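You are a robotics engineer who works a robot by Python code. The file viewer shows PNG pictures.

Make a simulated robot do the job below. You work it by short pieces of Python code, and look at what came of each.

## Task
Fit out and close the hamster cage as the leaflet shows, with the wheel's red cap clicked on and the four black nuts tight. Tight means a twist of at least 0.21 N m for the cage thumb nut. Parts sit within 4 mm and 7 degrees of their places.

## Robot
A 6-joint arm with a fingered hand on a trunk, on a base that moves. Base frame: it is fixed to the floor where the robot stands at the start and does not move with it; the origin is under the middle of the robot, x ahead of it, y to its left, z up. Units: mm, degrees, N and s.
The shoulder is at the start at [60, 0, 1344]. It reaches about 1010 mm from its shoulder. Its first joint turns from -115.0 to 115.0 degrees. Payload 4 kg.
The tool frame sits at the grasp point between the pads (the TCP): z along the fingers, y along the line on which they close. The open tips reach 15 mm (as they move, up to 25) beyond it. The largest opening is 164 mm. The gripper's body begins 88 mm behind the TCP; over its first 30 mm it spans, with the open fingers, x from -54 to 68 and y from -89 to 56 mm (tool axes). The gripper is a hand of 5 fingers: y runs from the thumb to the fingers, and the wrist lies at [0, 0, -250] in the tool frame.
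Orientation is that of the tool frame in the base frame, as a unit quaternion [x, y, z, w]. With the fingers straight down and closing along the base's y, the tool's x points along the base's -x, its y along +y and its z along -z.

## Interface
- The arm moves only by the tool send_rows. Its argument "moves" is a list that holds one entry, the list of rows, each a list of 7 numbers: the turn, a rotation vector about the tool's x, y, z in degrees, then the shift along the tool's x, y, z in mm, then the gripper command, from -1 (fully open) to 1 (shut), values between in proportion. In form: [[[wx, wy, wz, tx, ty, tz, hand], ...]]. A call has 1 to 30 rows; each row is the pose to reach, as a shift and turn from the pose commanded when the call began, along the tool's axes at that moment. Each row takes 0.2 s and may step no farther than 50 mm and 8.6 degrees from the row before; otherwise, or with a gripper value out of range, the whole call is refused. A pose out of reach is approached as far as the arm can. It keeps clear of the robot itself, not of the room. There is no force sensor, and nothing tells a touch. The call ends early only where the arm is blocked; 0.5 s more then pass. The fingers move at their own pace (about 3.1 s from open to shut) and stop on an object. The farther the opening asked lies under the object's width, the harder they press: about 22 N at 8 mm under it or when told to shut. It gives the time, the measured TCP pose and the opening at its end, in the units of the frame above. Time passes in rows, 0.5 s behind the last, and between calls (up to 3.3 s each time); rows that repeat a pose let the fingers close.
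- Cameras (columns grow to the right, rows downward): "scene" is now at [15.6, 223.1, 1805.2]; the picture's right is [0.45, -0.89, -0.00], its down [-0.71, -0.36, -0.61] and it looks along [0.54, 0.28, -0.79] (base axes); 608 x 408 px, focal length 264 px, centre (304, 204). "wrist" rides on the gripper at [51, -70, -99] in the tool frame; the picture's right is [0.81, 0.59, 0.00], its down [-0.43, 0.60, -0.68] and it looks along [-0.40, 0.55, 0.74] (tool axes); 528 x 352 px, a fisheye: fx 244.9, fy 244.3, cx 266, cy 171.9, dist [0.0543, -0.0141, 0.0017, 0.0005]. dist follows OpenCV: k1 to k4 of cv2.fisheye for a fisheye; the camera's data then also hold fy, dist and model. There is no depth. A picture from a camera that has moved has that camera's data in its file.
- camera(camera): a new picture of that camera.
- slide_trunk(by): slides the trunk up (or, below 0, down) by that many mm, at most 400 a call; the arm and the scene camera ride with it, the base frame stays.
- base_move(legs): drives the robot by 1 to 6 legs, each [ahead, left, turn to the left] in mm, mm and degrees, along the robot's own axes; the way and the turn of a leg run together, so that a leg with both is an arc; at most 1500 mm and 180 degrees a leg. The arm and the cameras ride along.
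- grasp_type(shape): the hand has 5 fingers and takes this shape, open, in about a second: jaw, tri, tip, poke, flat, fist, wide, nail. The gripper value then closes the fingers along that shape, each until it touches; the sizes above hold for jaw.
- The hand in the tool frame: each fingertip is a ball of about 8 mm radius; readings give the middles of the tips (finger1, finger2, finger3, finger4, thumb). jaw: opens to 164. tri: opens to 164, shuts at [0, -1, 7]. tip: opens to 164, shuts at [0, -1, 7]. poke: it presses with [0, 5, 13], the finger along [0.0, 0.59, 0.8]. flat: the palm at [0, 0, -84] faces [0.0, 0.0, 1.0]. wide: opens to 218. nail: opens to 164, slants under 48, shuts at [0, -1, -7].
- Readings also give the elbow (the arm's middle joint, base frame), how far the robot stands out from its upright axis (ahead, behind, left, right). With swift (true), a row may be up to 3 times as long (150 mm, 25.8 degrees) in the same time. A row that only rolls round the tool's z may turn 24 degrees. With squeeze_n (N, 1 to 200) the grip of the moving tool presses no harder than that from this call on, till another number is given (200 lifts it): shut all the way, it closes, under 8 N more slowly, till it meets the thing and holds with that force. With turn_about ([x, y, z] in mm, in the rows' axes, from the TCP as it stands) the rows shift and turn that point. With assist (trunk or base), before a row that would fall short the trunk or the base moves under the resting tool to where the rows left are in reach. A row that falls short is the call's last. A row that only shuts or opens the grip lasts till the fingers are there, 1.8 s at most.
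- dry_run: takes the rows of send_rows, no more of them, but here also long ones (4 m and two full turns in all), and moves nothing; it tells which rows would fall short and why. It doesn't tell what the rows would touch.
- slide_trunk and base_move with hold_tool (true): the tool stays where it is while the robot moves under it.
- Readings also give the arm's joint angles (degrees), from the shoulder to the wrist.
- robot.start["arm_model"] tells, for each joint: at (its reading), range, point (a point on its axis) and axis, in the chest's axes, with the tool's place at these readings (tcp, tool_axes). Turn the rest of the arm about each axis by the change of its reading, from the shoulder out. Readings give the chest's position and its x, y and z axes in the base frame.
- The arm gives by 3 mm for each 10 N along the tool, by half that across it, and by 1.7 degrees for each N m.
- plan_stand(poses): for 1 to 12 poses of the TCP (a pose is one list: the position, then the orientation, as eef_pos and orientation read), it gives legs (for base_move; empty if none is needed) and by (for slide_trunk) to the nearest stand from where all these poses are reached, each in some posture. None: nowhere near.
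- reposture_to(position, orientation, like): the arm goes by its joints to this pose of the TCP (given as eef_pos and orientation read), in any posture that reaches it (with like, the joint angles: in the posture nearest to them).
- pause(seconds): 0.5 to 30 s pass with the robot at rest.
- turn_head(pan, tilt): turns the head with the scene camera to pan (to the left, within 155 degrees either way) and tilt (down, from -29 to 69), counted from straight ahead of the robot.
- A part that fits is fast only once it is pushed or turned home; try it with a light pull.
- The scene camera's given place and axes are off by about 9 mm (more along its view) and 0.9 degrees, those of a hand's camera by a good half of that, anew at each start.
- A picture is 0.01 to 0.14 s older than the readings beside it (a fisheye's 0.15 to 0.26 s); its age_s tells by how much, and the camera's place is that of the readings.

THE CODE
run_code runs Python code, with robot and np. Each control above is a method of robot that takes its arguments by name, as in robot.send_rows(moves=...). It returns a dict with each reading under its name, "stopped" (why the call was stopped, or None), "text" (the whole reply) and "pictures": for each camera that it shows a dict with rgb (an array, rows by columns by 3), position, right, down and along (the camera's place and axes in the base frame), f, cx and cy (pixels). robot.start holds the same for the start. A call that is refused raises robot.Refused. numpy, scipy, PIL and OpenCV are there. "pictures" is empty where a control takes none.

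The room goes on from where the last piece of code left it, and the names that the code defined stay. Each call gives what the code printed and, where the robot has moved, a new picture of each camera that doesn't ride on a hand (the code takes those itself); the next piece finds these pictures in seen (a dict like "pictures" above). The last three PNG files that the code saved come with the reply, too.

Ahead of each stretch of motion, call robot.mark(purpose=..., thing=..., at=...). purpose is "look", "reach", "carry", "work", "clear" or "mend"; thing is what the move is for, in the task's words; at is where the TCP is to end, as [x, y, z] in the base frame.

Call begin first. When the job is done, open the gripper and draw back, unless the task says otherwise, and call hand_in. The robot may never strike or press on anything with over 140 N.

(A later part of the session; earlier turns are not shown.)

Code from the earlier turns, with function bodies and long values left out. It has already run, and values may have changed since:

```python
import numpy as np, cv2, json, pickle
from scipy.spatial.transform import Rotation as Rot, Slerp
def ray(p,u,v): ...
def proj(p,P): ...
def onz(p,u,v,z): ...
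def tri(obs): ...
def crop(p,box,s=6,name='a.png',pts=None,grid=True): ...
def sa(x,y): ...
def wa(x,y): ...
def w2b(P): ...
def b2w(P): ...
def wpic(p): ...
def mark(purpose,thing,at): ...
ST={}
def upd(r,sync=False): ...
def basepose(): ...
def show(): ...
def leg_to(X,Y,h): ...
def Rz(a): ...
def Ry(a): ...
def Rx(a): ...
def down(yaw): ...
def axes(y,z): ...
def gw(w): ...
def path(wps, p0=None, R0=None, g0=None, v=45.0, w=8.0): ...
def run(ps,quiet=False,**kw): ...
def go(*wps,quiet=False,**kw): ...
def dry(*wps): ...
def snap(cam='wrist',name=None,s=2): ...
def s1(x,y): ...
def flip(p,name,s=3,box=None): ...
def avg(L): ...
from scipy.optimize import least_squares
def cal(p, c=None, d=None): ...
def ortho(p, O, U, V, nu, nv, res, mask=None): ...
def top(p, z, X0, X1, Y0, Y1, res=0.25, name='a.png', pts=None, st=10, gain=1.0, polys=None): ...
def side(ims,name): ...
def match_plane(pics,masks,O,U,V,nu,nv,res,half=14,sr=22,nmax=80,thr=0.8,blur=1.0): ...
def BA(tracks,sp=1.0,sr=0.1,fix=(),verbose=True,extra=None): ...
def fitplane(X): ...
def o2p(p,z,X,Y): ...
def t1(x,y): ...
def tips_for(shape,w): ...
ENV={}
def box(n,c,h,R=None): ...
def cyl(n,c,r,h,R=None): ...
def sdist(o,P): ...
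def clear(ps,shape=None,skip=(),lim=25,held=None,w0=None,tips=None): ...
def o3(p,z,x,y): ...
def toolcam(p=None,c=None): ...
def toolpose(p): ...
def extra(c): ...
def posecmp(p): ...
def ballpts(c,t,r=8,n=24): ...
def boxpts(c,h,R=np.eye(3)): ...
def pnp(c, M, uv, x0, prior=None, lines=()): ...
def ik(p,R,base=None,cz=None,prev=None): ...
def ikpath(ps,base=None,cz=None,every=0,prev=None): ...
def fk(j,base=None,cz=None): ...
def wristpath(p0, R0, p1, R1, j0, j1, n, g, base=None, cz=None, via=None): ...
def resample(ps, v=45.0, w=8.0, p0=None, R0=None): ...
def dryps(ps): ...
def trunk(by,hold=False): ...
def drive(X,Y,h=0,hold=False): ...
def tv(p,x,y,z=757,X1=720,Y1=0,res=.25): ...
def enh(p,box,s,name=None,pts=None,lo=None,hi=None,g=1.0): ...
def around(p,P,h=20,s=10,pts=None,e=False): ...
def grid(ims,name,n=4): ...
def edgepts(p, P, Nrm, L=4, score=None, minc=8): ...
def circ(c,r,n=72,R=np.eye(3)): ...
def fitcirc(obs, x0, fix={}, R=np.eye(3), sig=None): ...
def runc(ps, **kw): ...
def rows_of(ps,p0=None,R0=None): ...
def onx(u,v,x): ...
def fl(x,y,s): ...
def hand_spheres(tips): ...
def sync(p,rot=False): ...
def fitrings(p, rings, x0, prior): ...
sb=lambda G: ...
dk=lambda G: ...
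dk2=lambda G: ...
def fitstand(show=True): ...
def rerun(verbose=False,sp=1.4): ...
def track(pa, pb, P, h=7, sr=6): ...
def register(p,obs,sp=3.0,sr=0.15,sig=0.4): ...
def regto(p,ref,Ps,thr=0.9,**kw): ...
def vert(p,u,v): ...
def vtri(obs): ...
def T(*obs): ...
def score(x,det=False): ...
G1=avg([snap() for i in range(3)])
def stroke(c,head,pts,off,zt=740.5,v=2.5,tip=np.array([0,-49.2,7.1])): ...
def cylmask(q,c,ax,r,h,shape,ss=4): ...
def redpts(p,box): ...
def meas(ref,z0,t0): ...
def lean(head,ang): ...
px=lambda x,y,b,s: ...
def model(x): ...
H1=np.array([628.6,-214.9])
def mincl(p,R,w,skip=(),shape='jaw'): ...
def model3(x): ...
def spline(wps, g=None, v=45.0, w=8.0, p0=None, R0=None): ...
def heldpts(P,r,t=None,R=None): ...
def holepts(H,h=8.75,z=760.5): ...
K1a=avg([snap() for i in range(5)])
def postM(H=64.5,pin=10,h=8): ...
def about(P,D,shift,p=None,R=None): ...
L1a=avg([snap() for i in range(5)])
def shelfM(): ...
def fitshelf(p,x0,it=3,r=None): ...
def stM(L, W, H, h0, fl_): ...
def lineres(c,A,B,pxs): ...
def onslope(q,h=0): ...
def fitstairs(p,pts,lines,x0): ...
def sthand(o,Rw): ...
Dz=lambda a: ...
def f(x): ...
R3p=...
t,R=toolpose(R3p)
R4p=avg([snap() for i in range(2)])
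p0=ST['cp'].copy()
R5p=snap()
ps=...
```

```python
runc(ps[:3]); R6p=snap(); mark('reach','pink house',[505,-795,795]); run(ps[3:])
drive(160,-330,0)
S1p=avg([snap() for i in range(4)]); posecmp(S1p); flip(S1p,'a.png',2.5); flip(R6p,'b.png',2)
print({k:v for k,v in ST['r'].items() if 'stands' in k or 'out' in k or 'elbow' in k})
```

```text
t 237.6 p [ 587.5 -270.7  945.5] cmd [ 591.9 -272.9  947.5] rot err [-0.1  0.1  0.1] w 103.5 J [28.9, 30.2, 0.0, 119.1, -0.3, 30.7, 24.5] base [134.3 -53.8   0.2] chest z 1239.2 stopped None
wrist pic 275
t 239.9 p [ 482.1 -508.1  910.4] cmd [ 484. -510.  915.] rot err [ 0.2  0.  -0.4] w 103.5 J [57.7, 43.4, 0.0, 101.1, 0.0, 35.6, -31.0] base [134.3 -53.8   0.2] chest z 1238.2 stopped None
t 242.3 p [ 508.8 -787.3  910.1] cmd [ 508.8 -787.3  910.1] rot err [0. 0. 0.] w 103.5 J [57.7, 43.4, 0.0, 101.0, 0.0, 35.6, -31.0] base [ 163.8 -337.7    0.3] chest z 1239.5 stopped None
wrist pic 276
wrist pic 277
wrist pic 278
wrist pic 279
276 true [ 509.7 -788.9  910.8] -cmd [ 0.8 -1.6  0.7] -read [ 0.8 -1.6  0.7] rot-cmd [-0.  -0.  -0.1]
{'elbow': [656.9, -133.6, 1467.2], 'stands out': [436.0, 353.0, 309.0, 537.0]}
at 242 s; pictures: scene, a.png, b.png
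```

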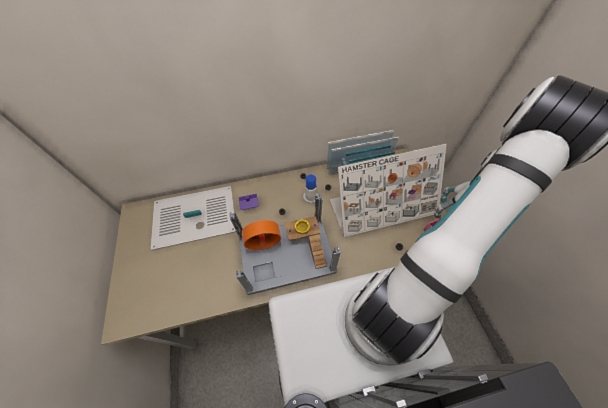

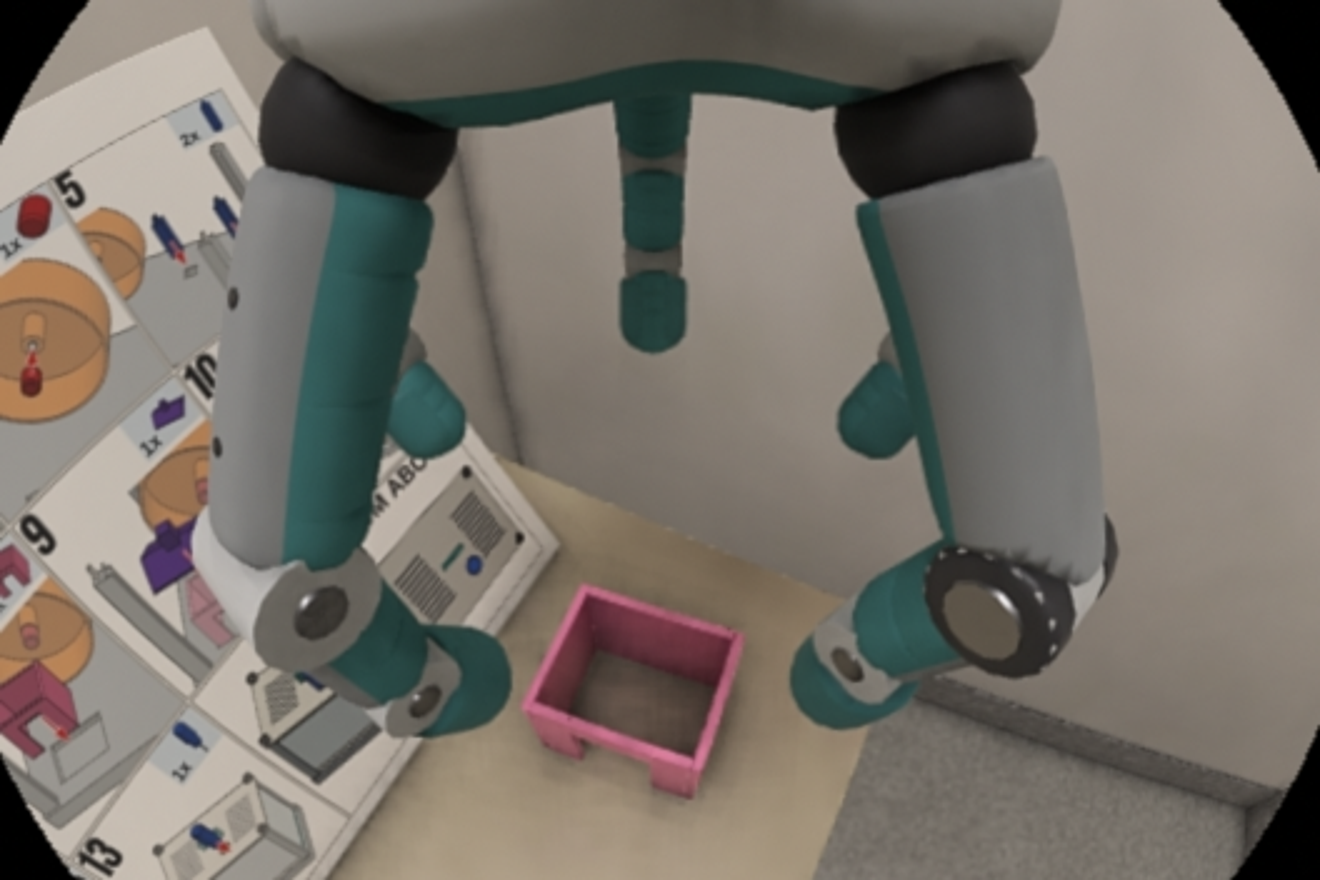

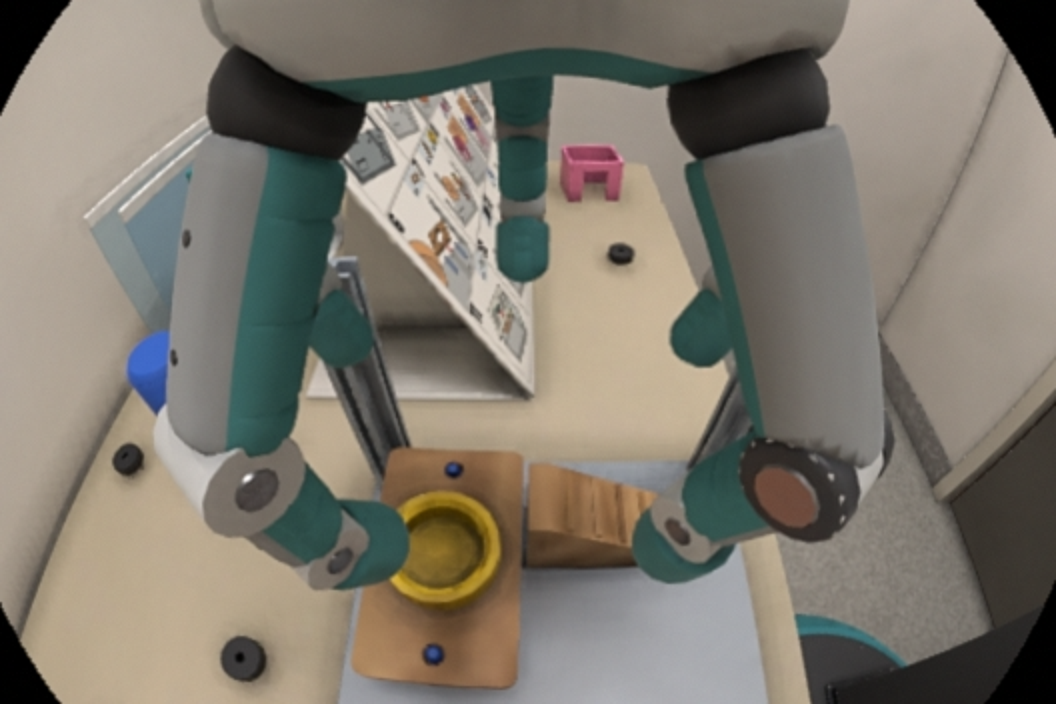

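```python
c=cal(S1p)
uvh=[fl(*q,2.5) for q in[(583,586),(744,633),(701,764),(524,706),(692,797),(543,743)]]
def hM(a,b_,H): # x toward the door side; a: depth, b_: width
    return np.array([[-a/2,-b_/2,H],[-a/2,b_/2,H],[a/2,b_/2,H],[a/2,-b_/2,H],[a/2,b_/2,0],[a/2,-b_/2,0]])
s=least_squares(lambda x:(proj(c,hM(*x[3:])@Rz(x[2]).T+[x[0],x[1],740.5])-uvh).ravel(),[505,-795,100,58,70,50]); print(s.x,s.fun); HX=s.x.copy()
crop(S1p,(220,22,330,127),9,'a.png',pts=proj(c,hM(*HX[3:])@Rz(HX[2]).T+[HX[0],HX[1],740.5]))
side([top(K1a,760.5,470,560,-140,-40,0.2,None),top(G1,760.5,470,560,-140,-40,0.2,None),top(L1a,760.5,470,560,-140,-40,0.2,None)],'b.png')
```

```text
[ 514.6 -784.2   98.6   56.1   68.4   52.6] [ 0.4  0.5  0.5 -0.1  0.  -1.3  0.1  0.4 -0.3  0.8 -1.  -0.1]
at 242 s; pictures: a.png, b.png
```

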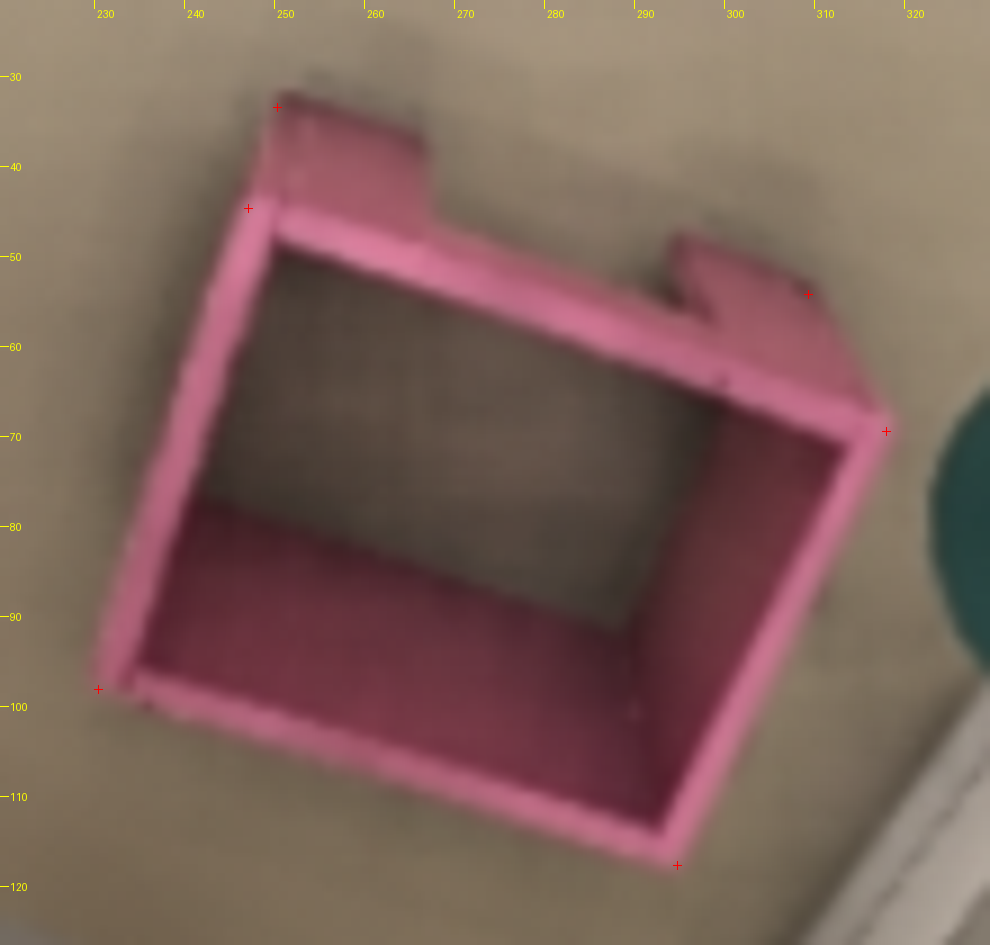

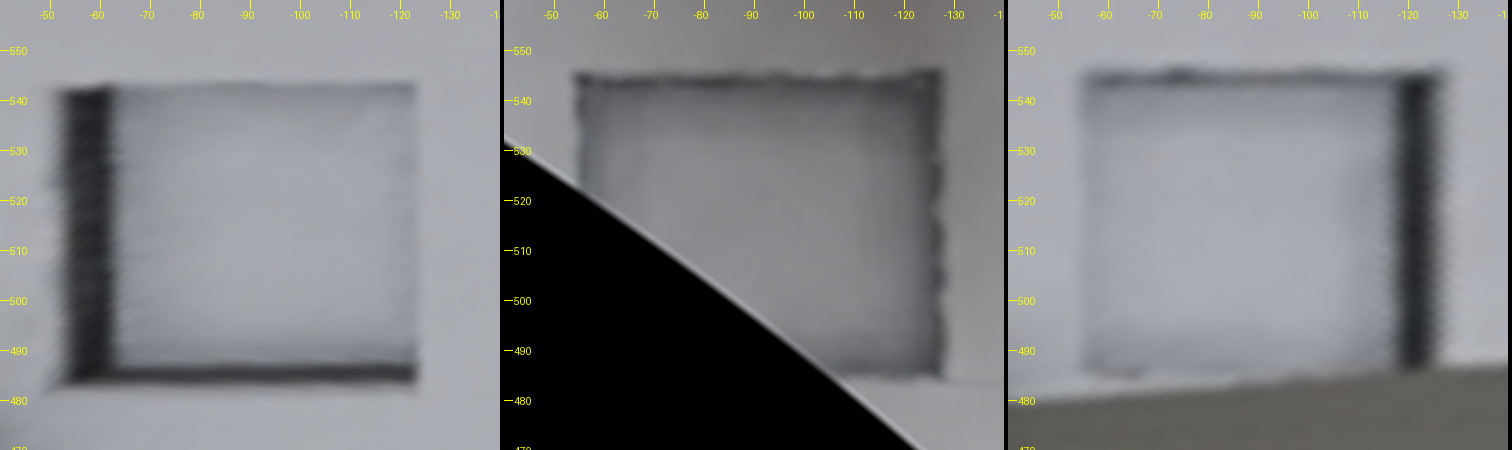

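```python
hc=np.array([HX[0],HX[1],740.5]); Dh=180.2-HX[2]
box('house',hc+[0,0,27],[28,34,27],Rz(HX[2]))
Rg=down(54-Dh); pg=hc+Rz(-Dh)@[0,-6.5,0]+[0,0,44+7]-np.array([0.5,-1,0])
ps=spline([(pg+[0,0,45],Rg),(pg,Rg)],v=32); ps+=[ps[-1]]
clear(ps); runc(ps)
S2p=avg([snap() for i in range(3)]); posecmp(S2p)
crop(S2p,(180,60,370,230),5,'a.png',pts=proj(cal(S2p),hM(56,68,53)@Rz(HX[2]).T+hc))
```

```text
rows 5 clear: [('house', (10.5, 'f2t', 4))]
t 243.7 p [ 508.5 -782.9  792.2] cmd [ 507.7 -784.1  791.5] rot err [-0.3 -0.2  0.3] w 103.5 J [57.5, 58.5, 0.0, 95.8, -0.1, 25.4, -29.7] base [ 163.9 -337.8    0.3] chest z 1239.6 stopped None
wrist pic 280
wrist pic 281
wrist pic 282
280 true [ 507.9 -785.4  792.8] -cmd [ 0.2 -1.3  1.3] -read [-0.6 -2.4  0.6] rot-cmd [-0.3 -0.1  0.2]
at 244 s; pictures: scene, a.png
```

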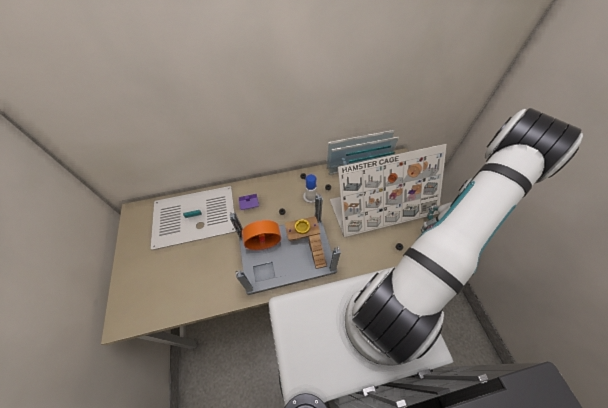

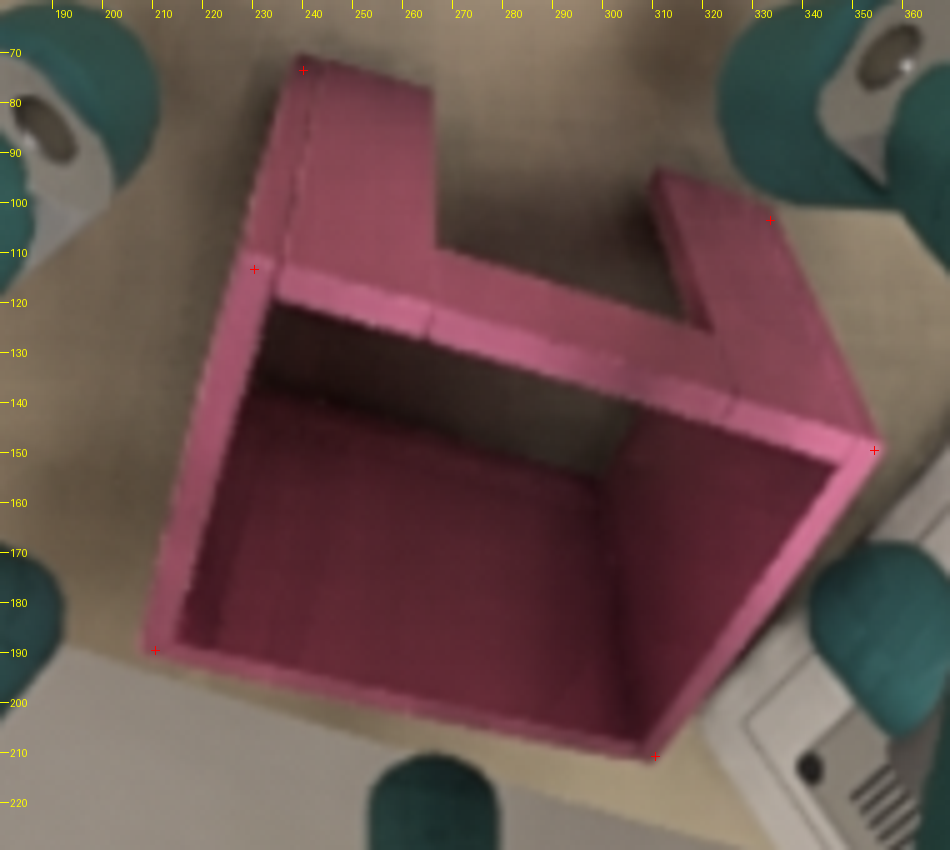

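```python
b=(180,60); c2=cal(S2p)
uv2=[px(*q,b,5) for q in[(654,766),(140,655),(241,252),(884,444),(297,53),(772,208)]]
def f(x):
    W=hM(*x[3:6])@Rz(x[2]).T+[x[0],x[1],740.5]
    return np.concatenate([(proj(c,W)-uvh).ravel()*.7,(proj(c2,W+x[6:9])-uv2).ravel(),x[6:9]/2.5])
s=least_squares(f,list(HX)+[0,0,0]); print(s.x,np.abs(s.fun).max()); Mh=hM(*s.x[3:6])
go({'p':ST['cp']+[0,0,-1],'g':1.0},{'hold':7},squeeze_n=9); print(ST['r']['fingertips'])
mark('carry','pink house',[515,-98,805])
p0=ST['cp'].copy(); go({'p':p0+[0,0,10]},{'p':p0+[0,0,50],'v':20}); print(ST['r']['fingertips'])
S3p=avg([snap() for i in range(2)]); posecmp(S3p)
crop(S3p,(180,60,370,230),5,'a.png')
```

```text
[ 514.3 -783.9   98.4   56.8   68.3   54.2   -1.5    1.7    1.6] 1.2448412122950159
t 246.0 p [ 507.8 -782.6  790.7] cmd [ 507.7 -784.1  790.5] rot err [-0.3 -0.2  0.3] w 69.9 J [57.6, 58.7, 0.0, 95.6, -0.1, 25.4, -29.8] base [ 163.9 -337.8    0.3] chest z 1239.5 stopped None
[[38.3, -12.4, 6.7], [28.2, 37.8, 6.9], [-21.0, 27.8, 7.0], [-42.6, -14.0, 7.3], [0.1, -44.1, 6.8]]
t 247.1 p [ 508.5 -782.8  841.2] cmd [ 507.7 -784.1  840.5] rot err [-0.3 -0.2  0.3] w 68.5 J [57.5, 51.8, 0.0, 99.1, -0.1, 28.7, -29.7] base [ 163.9 -337.8    0.3] chest z 1239.5 stopped None
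[[35.3, -12.4, 5.5], [27.7, 36.6, 7.3], [-20.5, 26.9, 4.8], [-41.0, -13.7, 6.3], [0.3, -40.9, 6.3]]
wrist pic 283
wrist pic 284
283 true [ 508.5 -784.6  841.4] -cmd [ 0.8 -0.5  0.9] -read [ 0.  -1.8  0.2] rot-cmd [-0.3 -0.1  0.3]
at 247 s; pictures: scene, a.png
```

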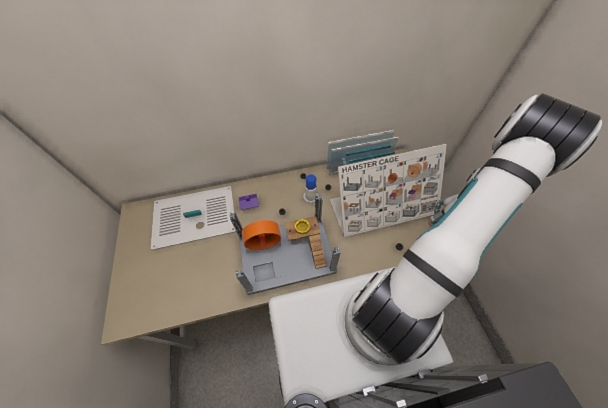

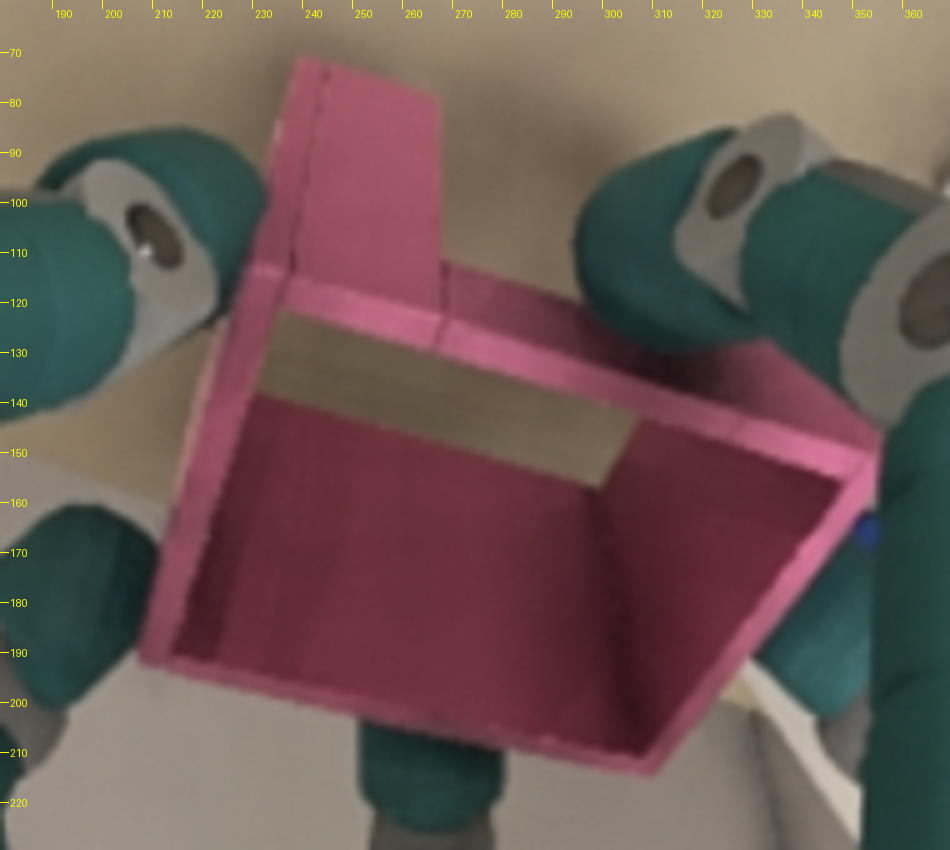

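```python
uv3=[px(*q,b,5) for q in[(655,778),(138,663),(249,259),(884,457),(300,56)]]
Rk,tk=pnp(cal(S3p),Mh[:5],uv3,[0,0,98,514,-784,790.])
t,R=toolpose(S3p); h_t=R.T@(tk-t); h_R=R.T@Rk; del ENV['house']
box('pFL',[460,-25,840],[8,12,100]); box('pFL2',[464,-21,840],[12,8,100])
held=np.array([[*(h_t+h_R@[x,y,z]),4] for x in(-24,0,24) for y in(-30,0,30) for z in(4,27,50)]); tp=np.array(ST['r']['fingertips'])
Rh=Rz(180.2)@h_R.T; ph=np.array([515.2,-91.2,760.5+9])-Rh@h_t; print(ph,np.degrees(Rot.from_matrix(Rh@down(54).T).as_rotvec()))
R0=ST['cR']
ps=spline([([515,-740,905],Rz(6)@R0),([550,-520,965],Rz(28)@R0),([570,-335,975],Rz(52)@R0),([540,-175,945],Rz(75)@R0),(ph+[0,-10,60],Rh),(ph,Rh)],v=44); ps+=[ps[-1]]
best=clear(ps,held=held,tips=tp); ikpath(ps); clear([(ph-[0,0,16],Rh,1)],tips=tips_for('jaw',96))
```

```text
pose [  -0.64    0.49   97.74  513.85 -782.22  792.  ] +- [0.37 0.39 0.25 0.32 0.38 0.35] res [-0.6 -0.4 -0.  -0.1 -0.2 -0.   0.8  0.   0.   0.6]
[517.5 -96.8 818.9] [0.1 0.3 1.1]
rows 20 clear: [('wheel', (6.2, 'f3p', 17)), ('floor', (10.5, 'held', 18)), ('capon', (21.5, 'f3m', 18)), ('pFL2', (23.4, 'palm', 19)), ('pFL', (23.5, 'palm', 19))]
margin [ 55.8  33.6   9.  162.5  50.6 138.2] max step [7.2 7.5 5.7 0.5 4.2 1.8] last [-38.8  45.1 125.5   1.5   9.6 -17.6]
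rows 1 clear: [('wheel', (0.2, 'f3p', 0)), ('capon', (17.3, 'f3p', 0)), ('pFL2', (23.4, 'palm', 0)), ('pFL', (23.5, 'palm', 0))]
at 247 s; pictures: none, as the robot has not moved
```

```python
runc(ps); print(ST['r']['fingertips'])
S4p=avg([snap() for i in range(3)]); posecmp(S4p); flip(S4p,'a.png',2)
t,R=toolpose(S4p); HR=np.array([[484,-54,760.5],[484,-128.3,760.5],[546.3,-128.3,760.5],[546.3,-54,760.5]])
crop(S4p,(180,50,370,230),5,'b.png',pts=proj(cal(S4p),np.vstack([HR,Mh@(R@h_R).T+t+R@h_t])))
```

```text
t 251.6 p [514.6 -93.2 820.3] cmd [517.5 -96.8 818.9] rot err [-0.2  0.1 -0.1] w 69.2 J [-38.4, 44.5, 0.0, 125.8, 1.4, 10.0, -17.7] base [ 163.9 -337.8    0.3] chest z 1239.0 stopped None
[[35.9, -10.3, 5.7], [27.6, 38.5, 7.0], [-19.4, 28.2, 5.9], [-41.2, -12.5, 5.8], [0.3, -40.9, 6.3]]
wrist pic 285
wrist pic 286
wrist pic 287
285 true [515.6 -95.  819.6] -cmd [-1.9  1.8  0.8] -read [ 0.9 -1.7 -0.7] rot-cmd [-0.2  0.  -0.1]
at 252 s; pictures: scene, a.png, b.png
```

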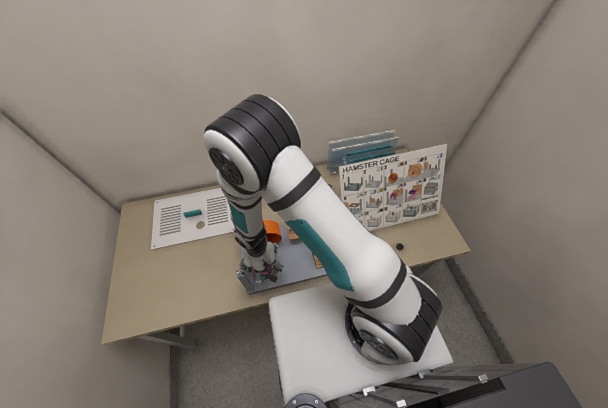

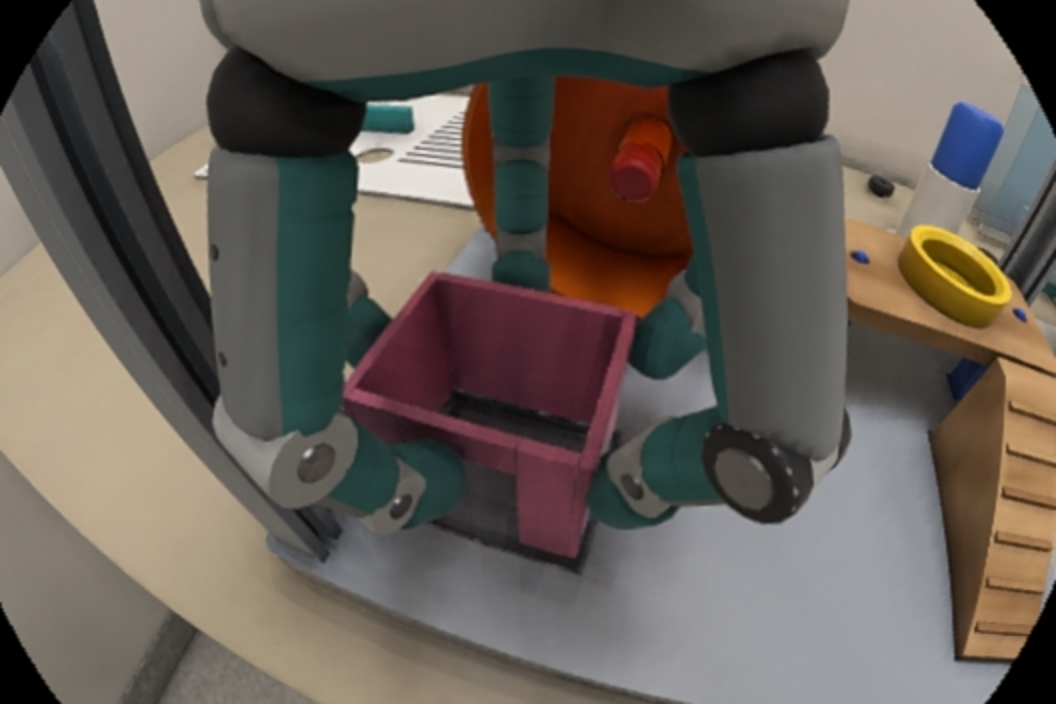

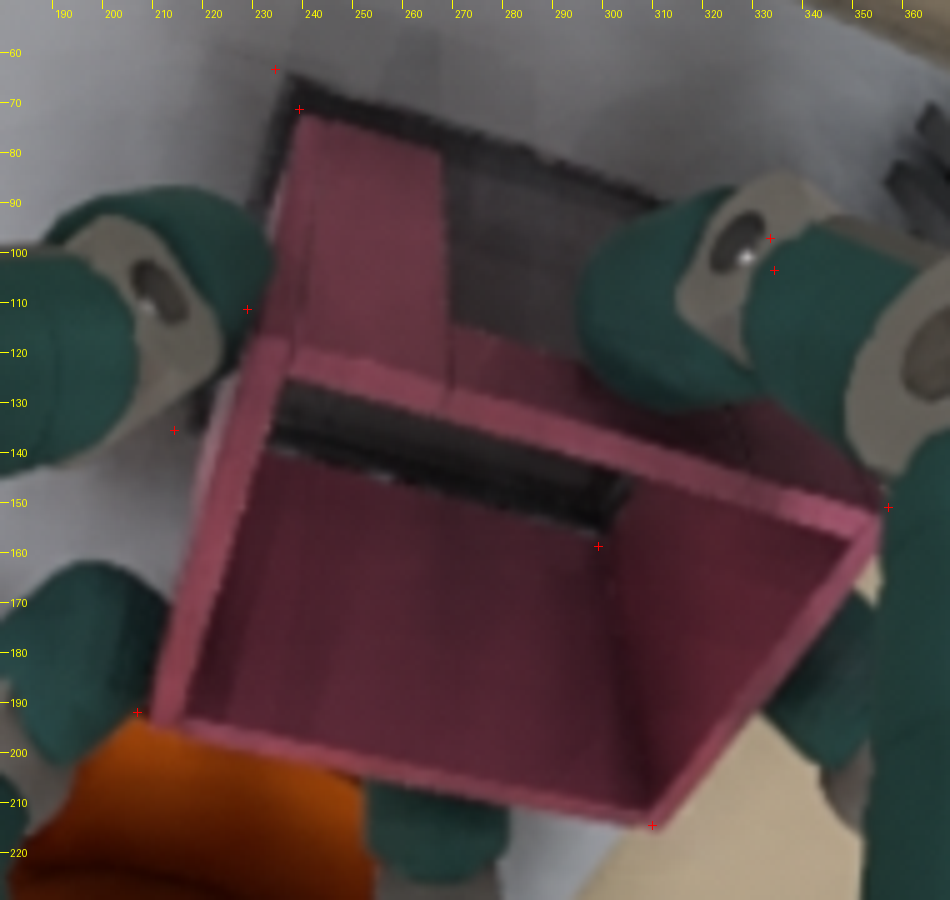

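```python
b=(180,50); c=cal(S4p)
uv3=[px(*q,b,5) for q in[(657,833),(150,723),(259,333),(884,517),(301,112)]]
Rk,tk=pnp(c,Mh[:5],uv3,[0,0,180,514,-90,770.]); print(np.degrees(Rot.from_matrix(Rk@Rz(180)).as_rotvec()))
for q in[(289,70),(660,203),(187,425),(480,505)]: print(onz(c,*px(*q,b,5),760.5))
```

```text
pose [  1.35   1.79 180.1  514.08 -89.01 769.98] +- [0.51 0.53 0.25 0.39 0.31 0.36] res [-0.4 -1.2 -0.5 -0.  -0.3 -0.2  1.1  0.4  0.1  1.1]
[-1.1  0.9  0.1]
[ 483.6 -126.6  760.5]
[484.9 -71.7 760.5]
[ 544.6 -126.6  760.5]
[544.6 -76.6 760.5]
at 252 s; pictures: none, as the robot has not moved
```

```python
t,R=toolpose(S4p); h_t=R.T@(tk-t); h_R=R.T@Rk
p1,R1=about(ST['cp']+(tk-t),Rx(0.9)@Ry(-0.7),[0.7,-0.6,-5])
go({'p':p1,'R':R1},{'p':p1+[0,0,-11.5],'v':4,'hold':1})
S5p=avg([snap() for i in range(2)]); posecmp(S5p); print(ST['r']['fingertips'])
t,R=toolpose(S5p); print(t+R@h_t)
crop(S5p,(180,50,370,230),5,'b.png',pts=proj(cal(S5p),np.vstack([Mh@(R@h_R).T+t+R@h_t])))
```

```text
t 252.7 p [515.3 -95.1 802.7] cmd [517.6 -98.2 802.3] rot err [-0.3  0.2  0. ] w 68.9 J [-37.9, 47.2, 0.0, 125.2, 4.2, 6.9, -21.1] base [ 163.9 -337.8    0.3] chest z 1239.0 stopped None
wrist pic 288
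wrist pic 289
288 true [517.7 -96.6 803.3] -cmd [0.1 1.6 1. ] -read [ 2.3 -1.5  0.6] rot-cmd [-0.3  0.1 -0. ]
[[35.9, -10.3, 5.7], [27.5, 38.6, 5.7], [-19.4, 28.2, 5.9], [-41.1, -11.8, 5.8], [0.7, -41.4, 6.0]]
[516.6 -90.  753.7]
at 253 s; pictures: scene, b.png
```

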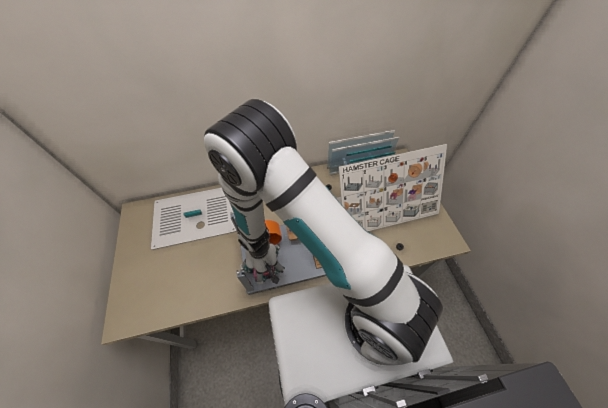

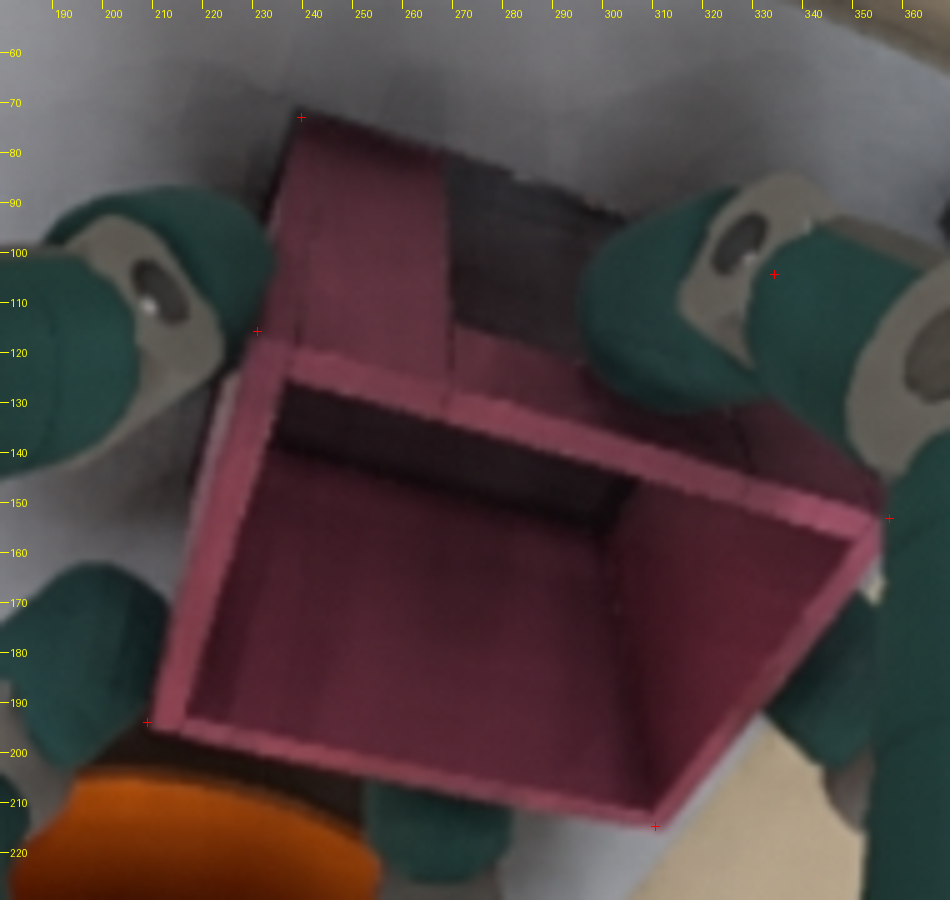

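```python
p0=ST['cp'].copy()
go({'p':p0+[0,0,-1.2]},quiet=True); mark('clear','pink house',[520,-110,940])
go({'g':gw(94)},{'hold':1},quiet=True); print(ST['r']['fingertips'])
S6p=snap(); posecmp(S6p); crop(S6p,(180,50,370,230),4,'b.png')
box('house',[515.2,-91.2,780.5],[28.4,34.2,27.2])
ps=spline([(p0+[-1,0,35],None),([516,-102,890],None,gw(42)),([560,-112,955],down(54)),([680,-115,965],None),([810,-82,925],None),([843,-71,852],down(54))]); ps+=[ps[-1]]
clear(ps); ikpath(ps)
```

```text
[[51.7, -16.9, 6.2], [32.7, 44.8, 7.0], [-32.2, 44.5, 6.6], [-52.6, -16.3, 7.0], [-0.8, -55.9, 7.2]]
wrist pic 290
290 true [517.8 -98.6 801.5] -cmd [ 0.2 -0.4  0.5] -read [ 0.  -2.3 -0.8] rot-cmd [-0.2  0.2 -0.1]
rows 13 clear: [('wheel', (3.4, 'f3p', 0)), ('house', (22.7, 'f2t', 0)), ('pFL', (24.5, 'palm', 0))]
margin [ 73.5  42.6  15.8 161.1  31.3 141.3] max step [ 3.3  7.6 10.4  1.2  6.5  3.3] last [-23.   68.2  62.2   0.   49.5 -30.7]
at 256 s; pictures: scene, b.png
```

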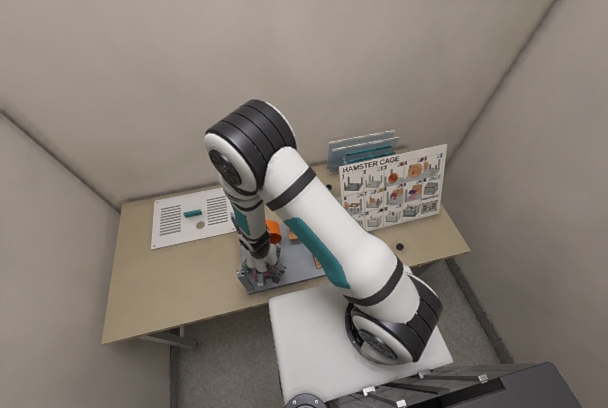

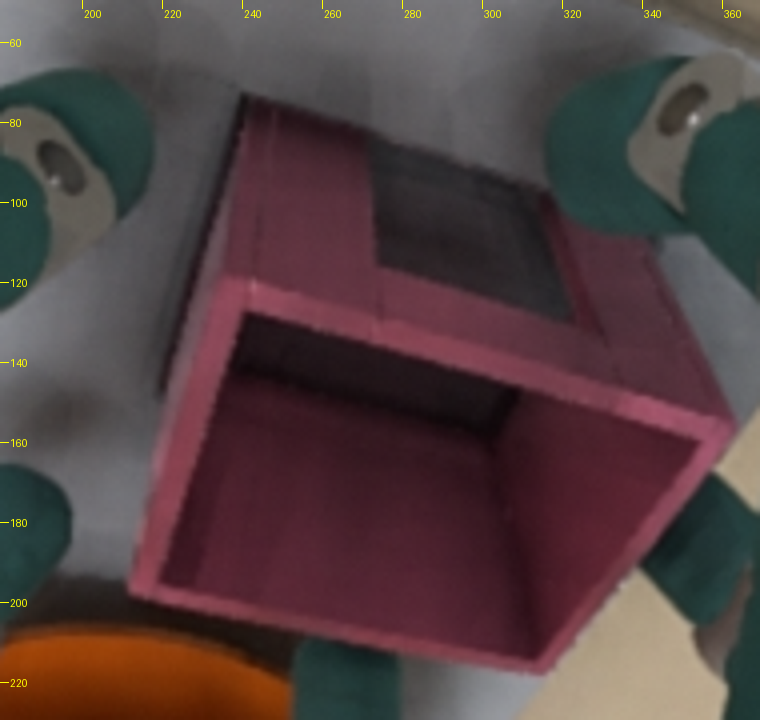

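```python
uv6=[px(*q,(180,50),4) for q in[(546,677),(127,592),(224,276),(737,425)]]
Rk,tk=pnp(cal(S6p),Mh[:4],uv6,[0,0,180,515,-91,753.5],prior=[.05,.05,3,9,9,9]); print(onz(cal(S6p),*px(241,92,(180,50),4),760.5))
runc(ps[:3]); mark('reach','purple roof',[843,-71,786]); run(ps[3:])
U1=avg([snap() for i in range(4)]); posecmp(U1); flip(U1,'a.png',2.5)
side([top(U1,785,820,870,-95,-45,0.1,None,st=5),top(U1,750,800,885,-120,-20,0.15,None)],'b.png')
```

```text
pose [ -0.     0.   180.42 515.46 -89.63 755.54] +- [0.05 0.05 0.2  0.3  0.18 0.36] res [-0.6 -0.2  0.8  0.4 -0.4 -0.5  0.2  0.3 -0.   0.   0.1  0.   0.1  0.1]
[ 485.  -126.5  760.5]
t 256.8 p [ 529.9 -107.8  925.7] cmd [ 529.2 -107.   927.1] rot err [-0.2 -0.1  0.1] w 46.1 J [-35.5, 26.6, 0.0, 131.3, 0.5, 21.5, -19.4] base [ 163.9 -337.8    0.3] chest z 1238.9 stopped None
t 259.2 p [843.  -71.8 851. ] cmd [843. -71. 852.] rot err [-0.2 -0.1  0.3] w 41.2 J [-22.5, 68.1, 0.0, 62.2, -0.2, 49.6, -31.3] base [ 163.9 -337.8    0.3] chest z 1240.0 stopped None
wrist pic 291
wrist pic 292
wrist pic 293
wrist pic 294
291 true [843.5 -71.7 850.6] -cmd [ 0.5 -0.7 -1.4] -read [ 0.5  0.2 -0.4] rot-cmd [-0.3  0.   0.2]
at 259 s; pictures: scene, a.png, b.png
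```

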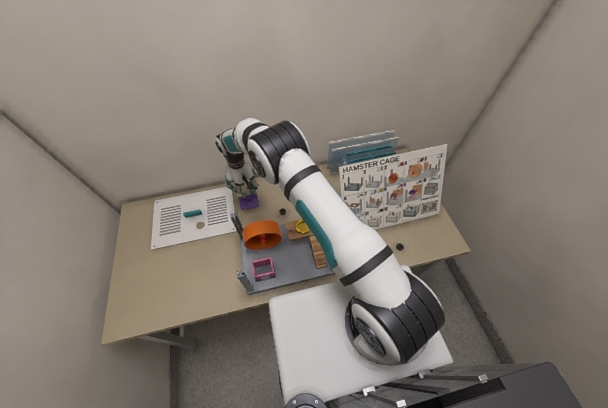

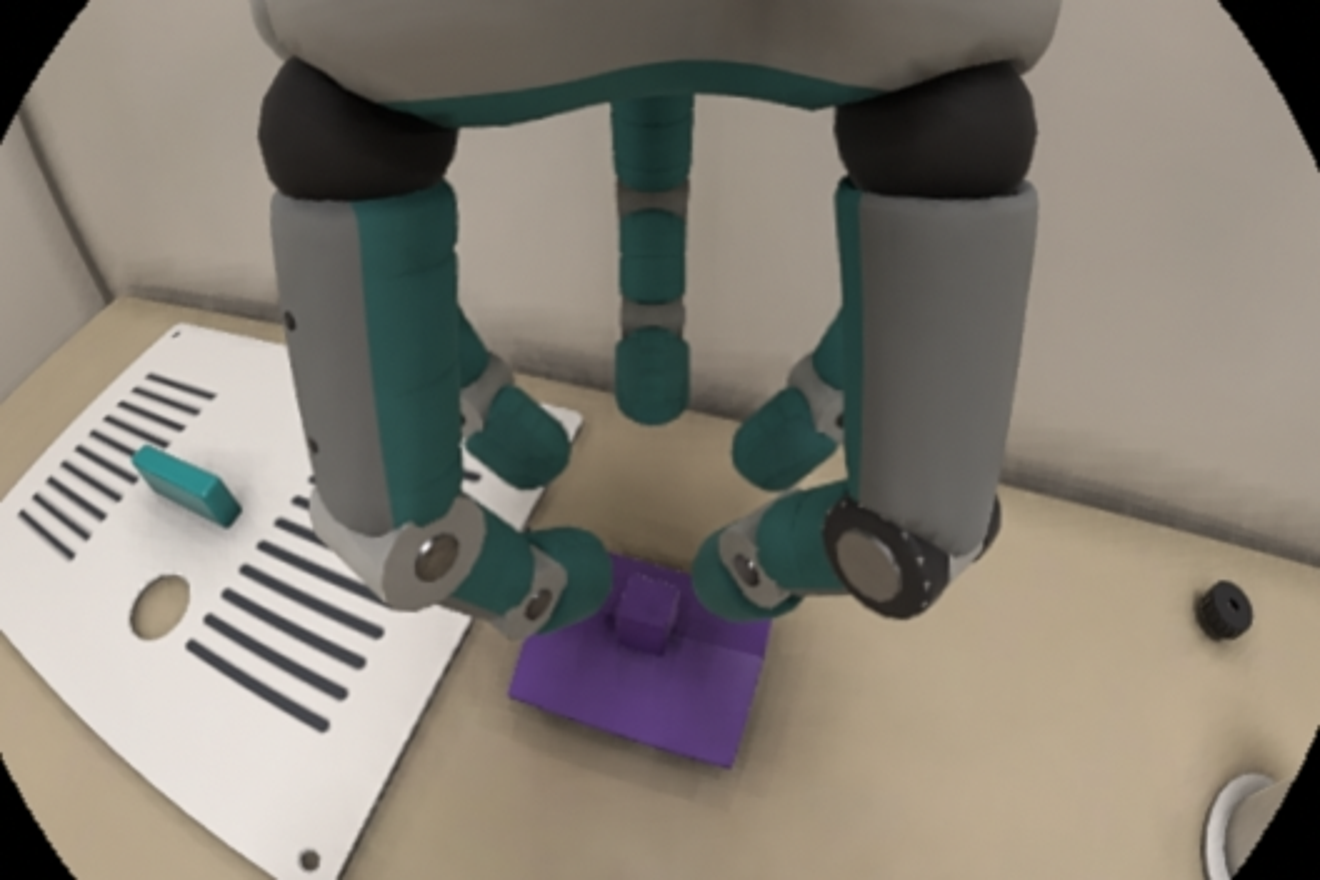

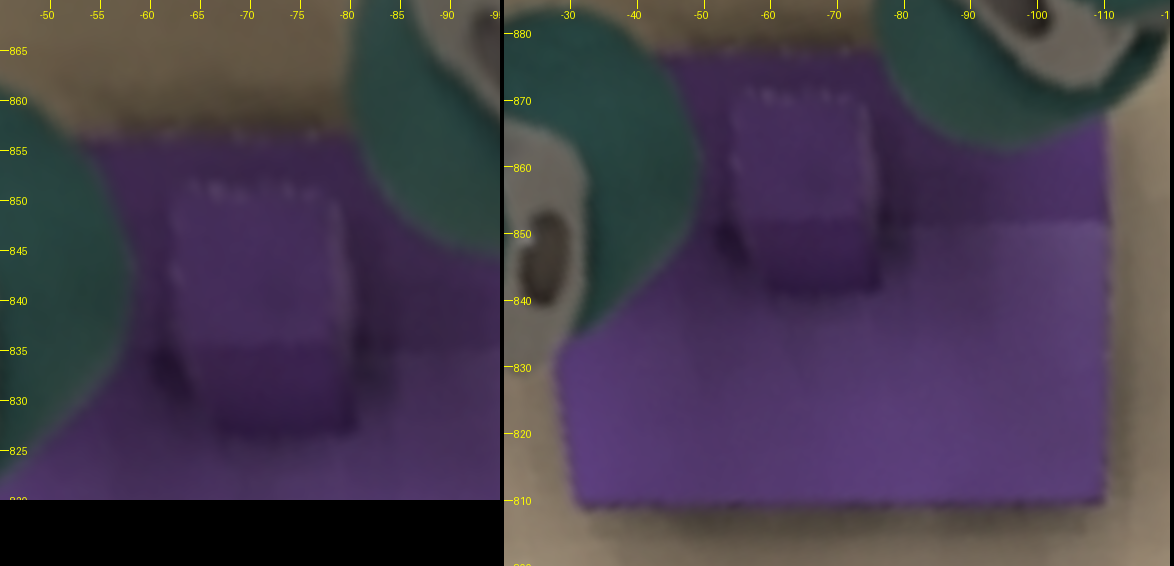

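```python
pg=np.array([843.3,-72.4,786])-[0.4,-0.6,-1.0]
go({'p':pg+[0,0,25],'R':down(54.6),'g':gw(36),'v':42},{'p':pg,'v':13,'hold':1})
U2=avg([snap() for i in range(3)]); posecmp(U2); t,R=toolpose(U2)
side([top(U2,785,820,870,-95,-45,0.1,None,st=5,pts=[t]),top(U2,750,800,885,-120,-20,0.15,None)],'b.png')
```

```text
t 260.2 p [844.8 -70.9 787.2] cmd [842.9 -71.8 787. ] rot err [-0.2  0.1  0.1] w 35.0 J [-22.5, 76.4, 0.0, 56.3, -0.3, 47.3, -31.7] base [ 163.9 -337.8    0.3] chest z 1240.0 stopped None
wrist pic 295
wrist pic 296
wrist pic 297
295 true [843.7 -72.2 787.5] -cmd [ 0.8 -0.4  0.5] -read [-1.1 -1.3  0.3] rot-cmd [-0.3  0.   0.1]
at 260 s; pictures: scene, b.png
```

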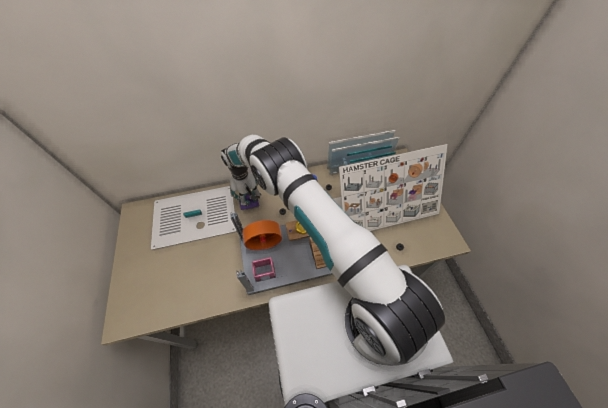

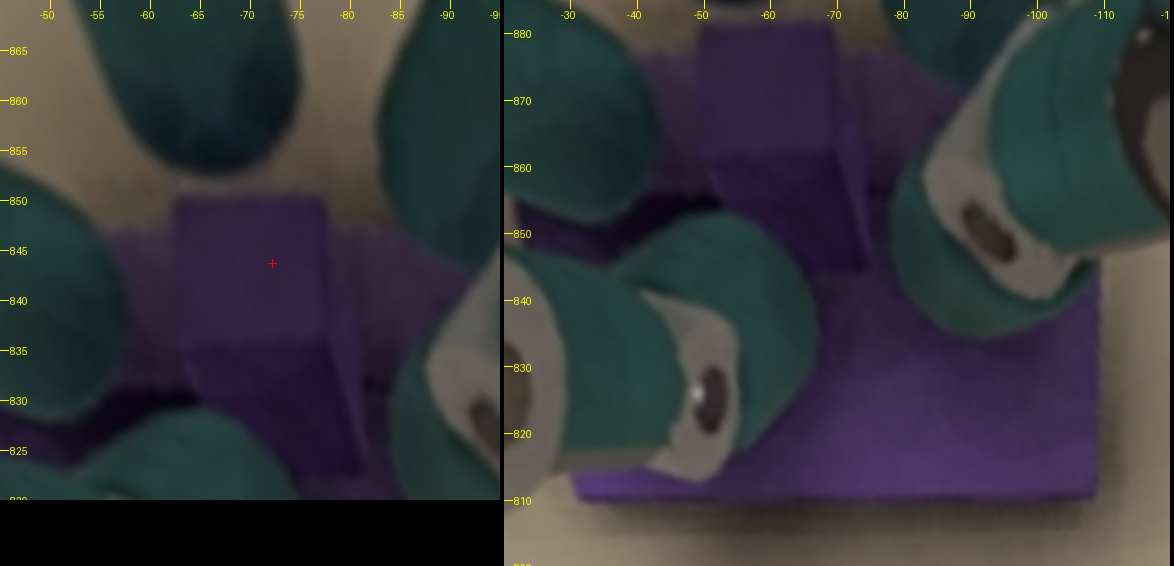

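```python
go({'p':ST['cp']+[-0.4,0,-1.3],'g':1.0},{'hold':4},squeeze_n=9); print(ST['r']['fingertips'])
U3=snap(); posecmp(U3)
mark('carry','purple roof',[515,-93,846])
p0=ST['cp'].copy(); go({'p':p0+[0,0,10]},{'p':p0+[0,0,50],'v':20}); print(ST['r']['fingertips'])
U4=avg([snap() for i in range(3)]); posecmp(U4)
side([enh(U3,(190,60,350,210),4.3),enh(U4,(190,60,350,210),4.3)],'a.png')
```

```text
t 261.9 p [842.4 -71.6 784.2] cmd [842.5 -71.8 785.7] rot err [-0.2  0.1  0.1] w 12.2 J [-22.5, 76.5, 0.0, 56.4, -0.3, 47.1, -31.7] base [ 163.9 -337.8    0.3] chest z 1239.9 stopped None
[[13.6, -5.4, 5.4], [9.7, 13.5, 7.2], [-8.3, 13.0, 6.9], [-13.0, -5.2, 6.1], [0.3, -14.4, 7.1]]
wrist pic 298
298 true [844.2 -72.2 784.6] -cmd [ 1.7 -0.4 -1.1] -read [ 1.7 -0.7  0.4] rot-cmd [-0.2  0.   0.1]
t 263.0 p [841.9 -72.1 834.2] cmd [842.5 -71.8 835.7] rot err [-0.2  0.1  0.1] w 11.7 J [-22.5, 69.9, 0.0, 61.4, -0.3, 48.7, -31.7] base [ 163.9 -337.8    0.3] chest z 1239.9 stopped None
[[12.7, -4.5, 6.8], [9.7, 13.5, 7.2], [-8.3, 13.0, 6.9], [-13.0, -5.2, 6.1], [0.3, -14.4, 7.1]]
wrist pic 299
wrist pic 300
wrist pic 301
299 true [843.2 -72.9 835.3] -cmd [ 0.7 -1.1 -0.4] -read [ 1.2 -0.8  1.1] rot-cmd [-0.2 -0.1  0. ]
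at 263 s; pictures: scene, a.png
```

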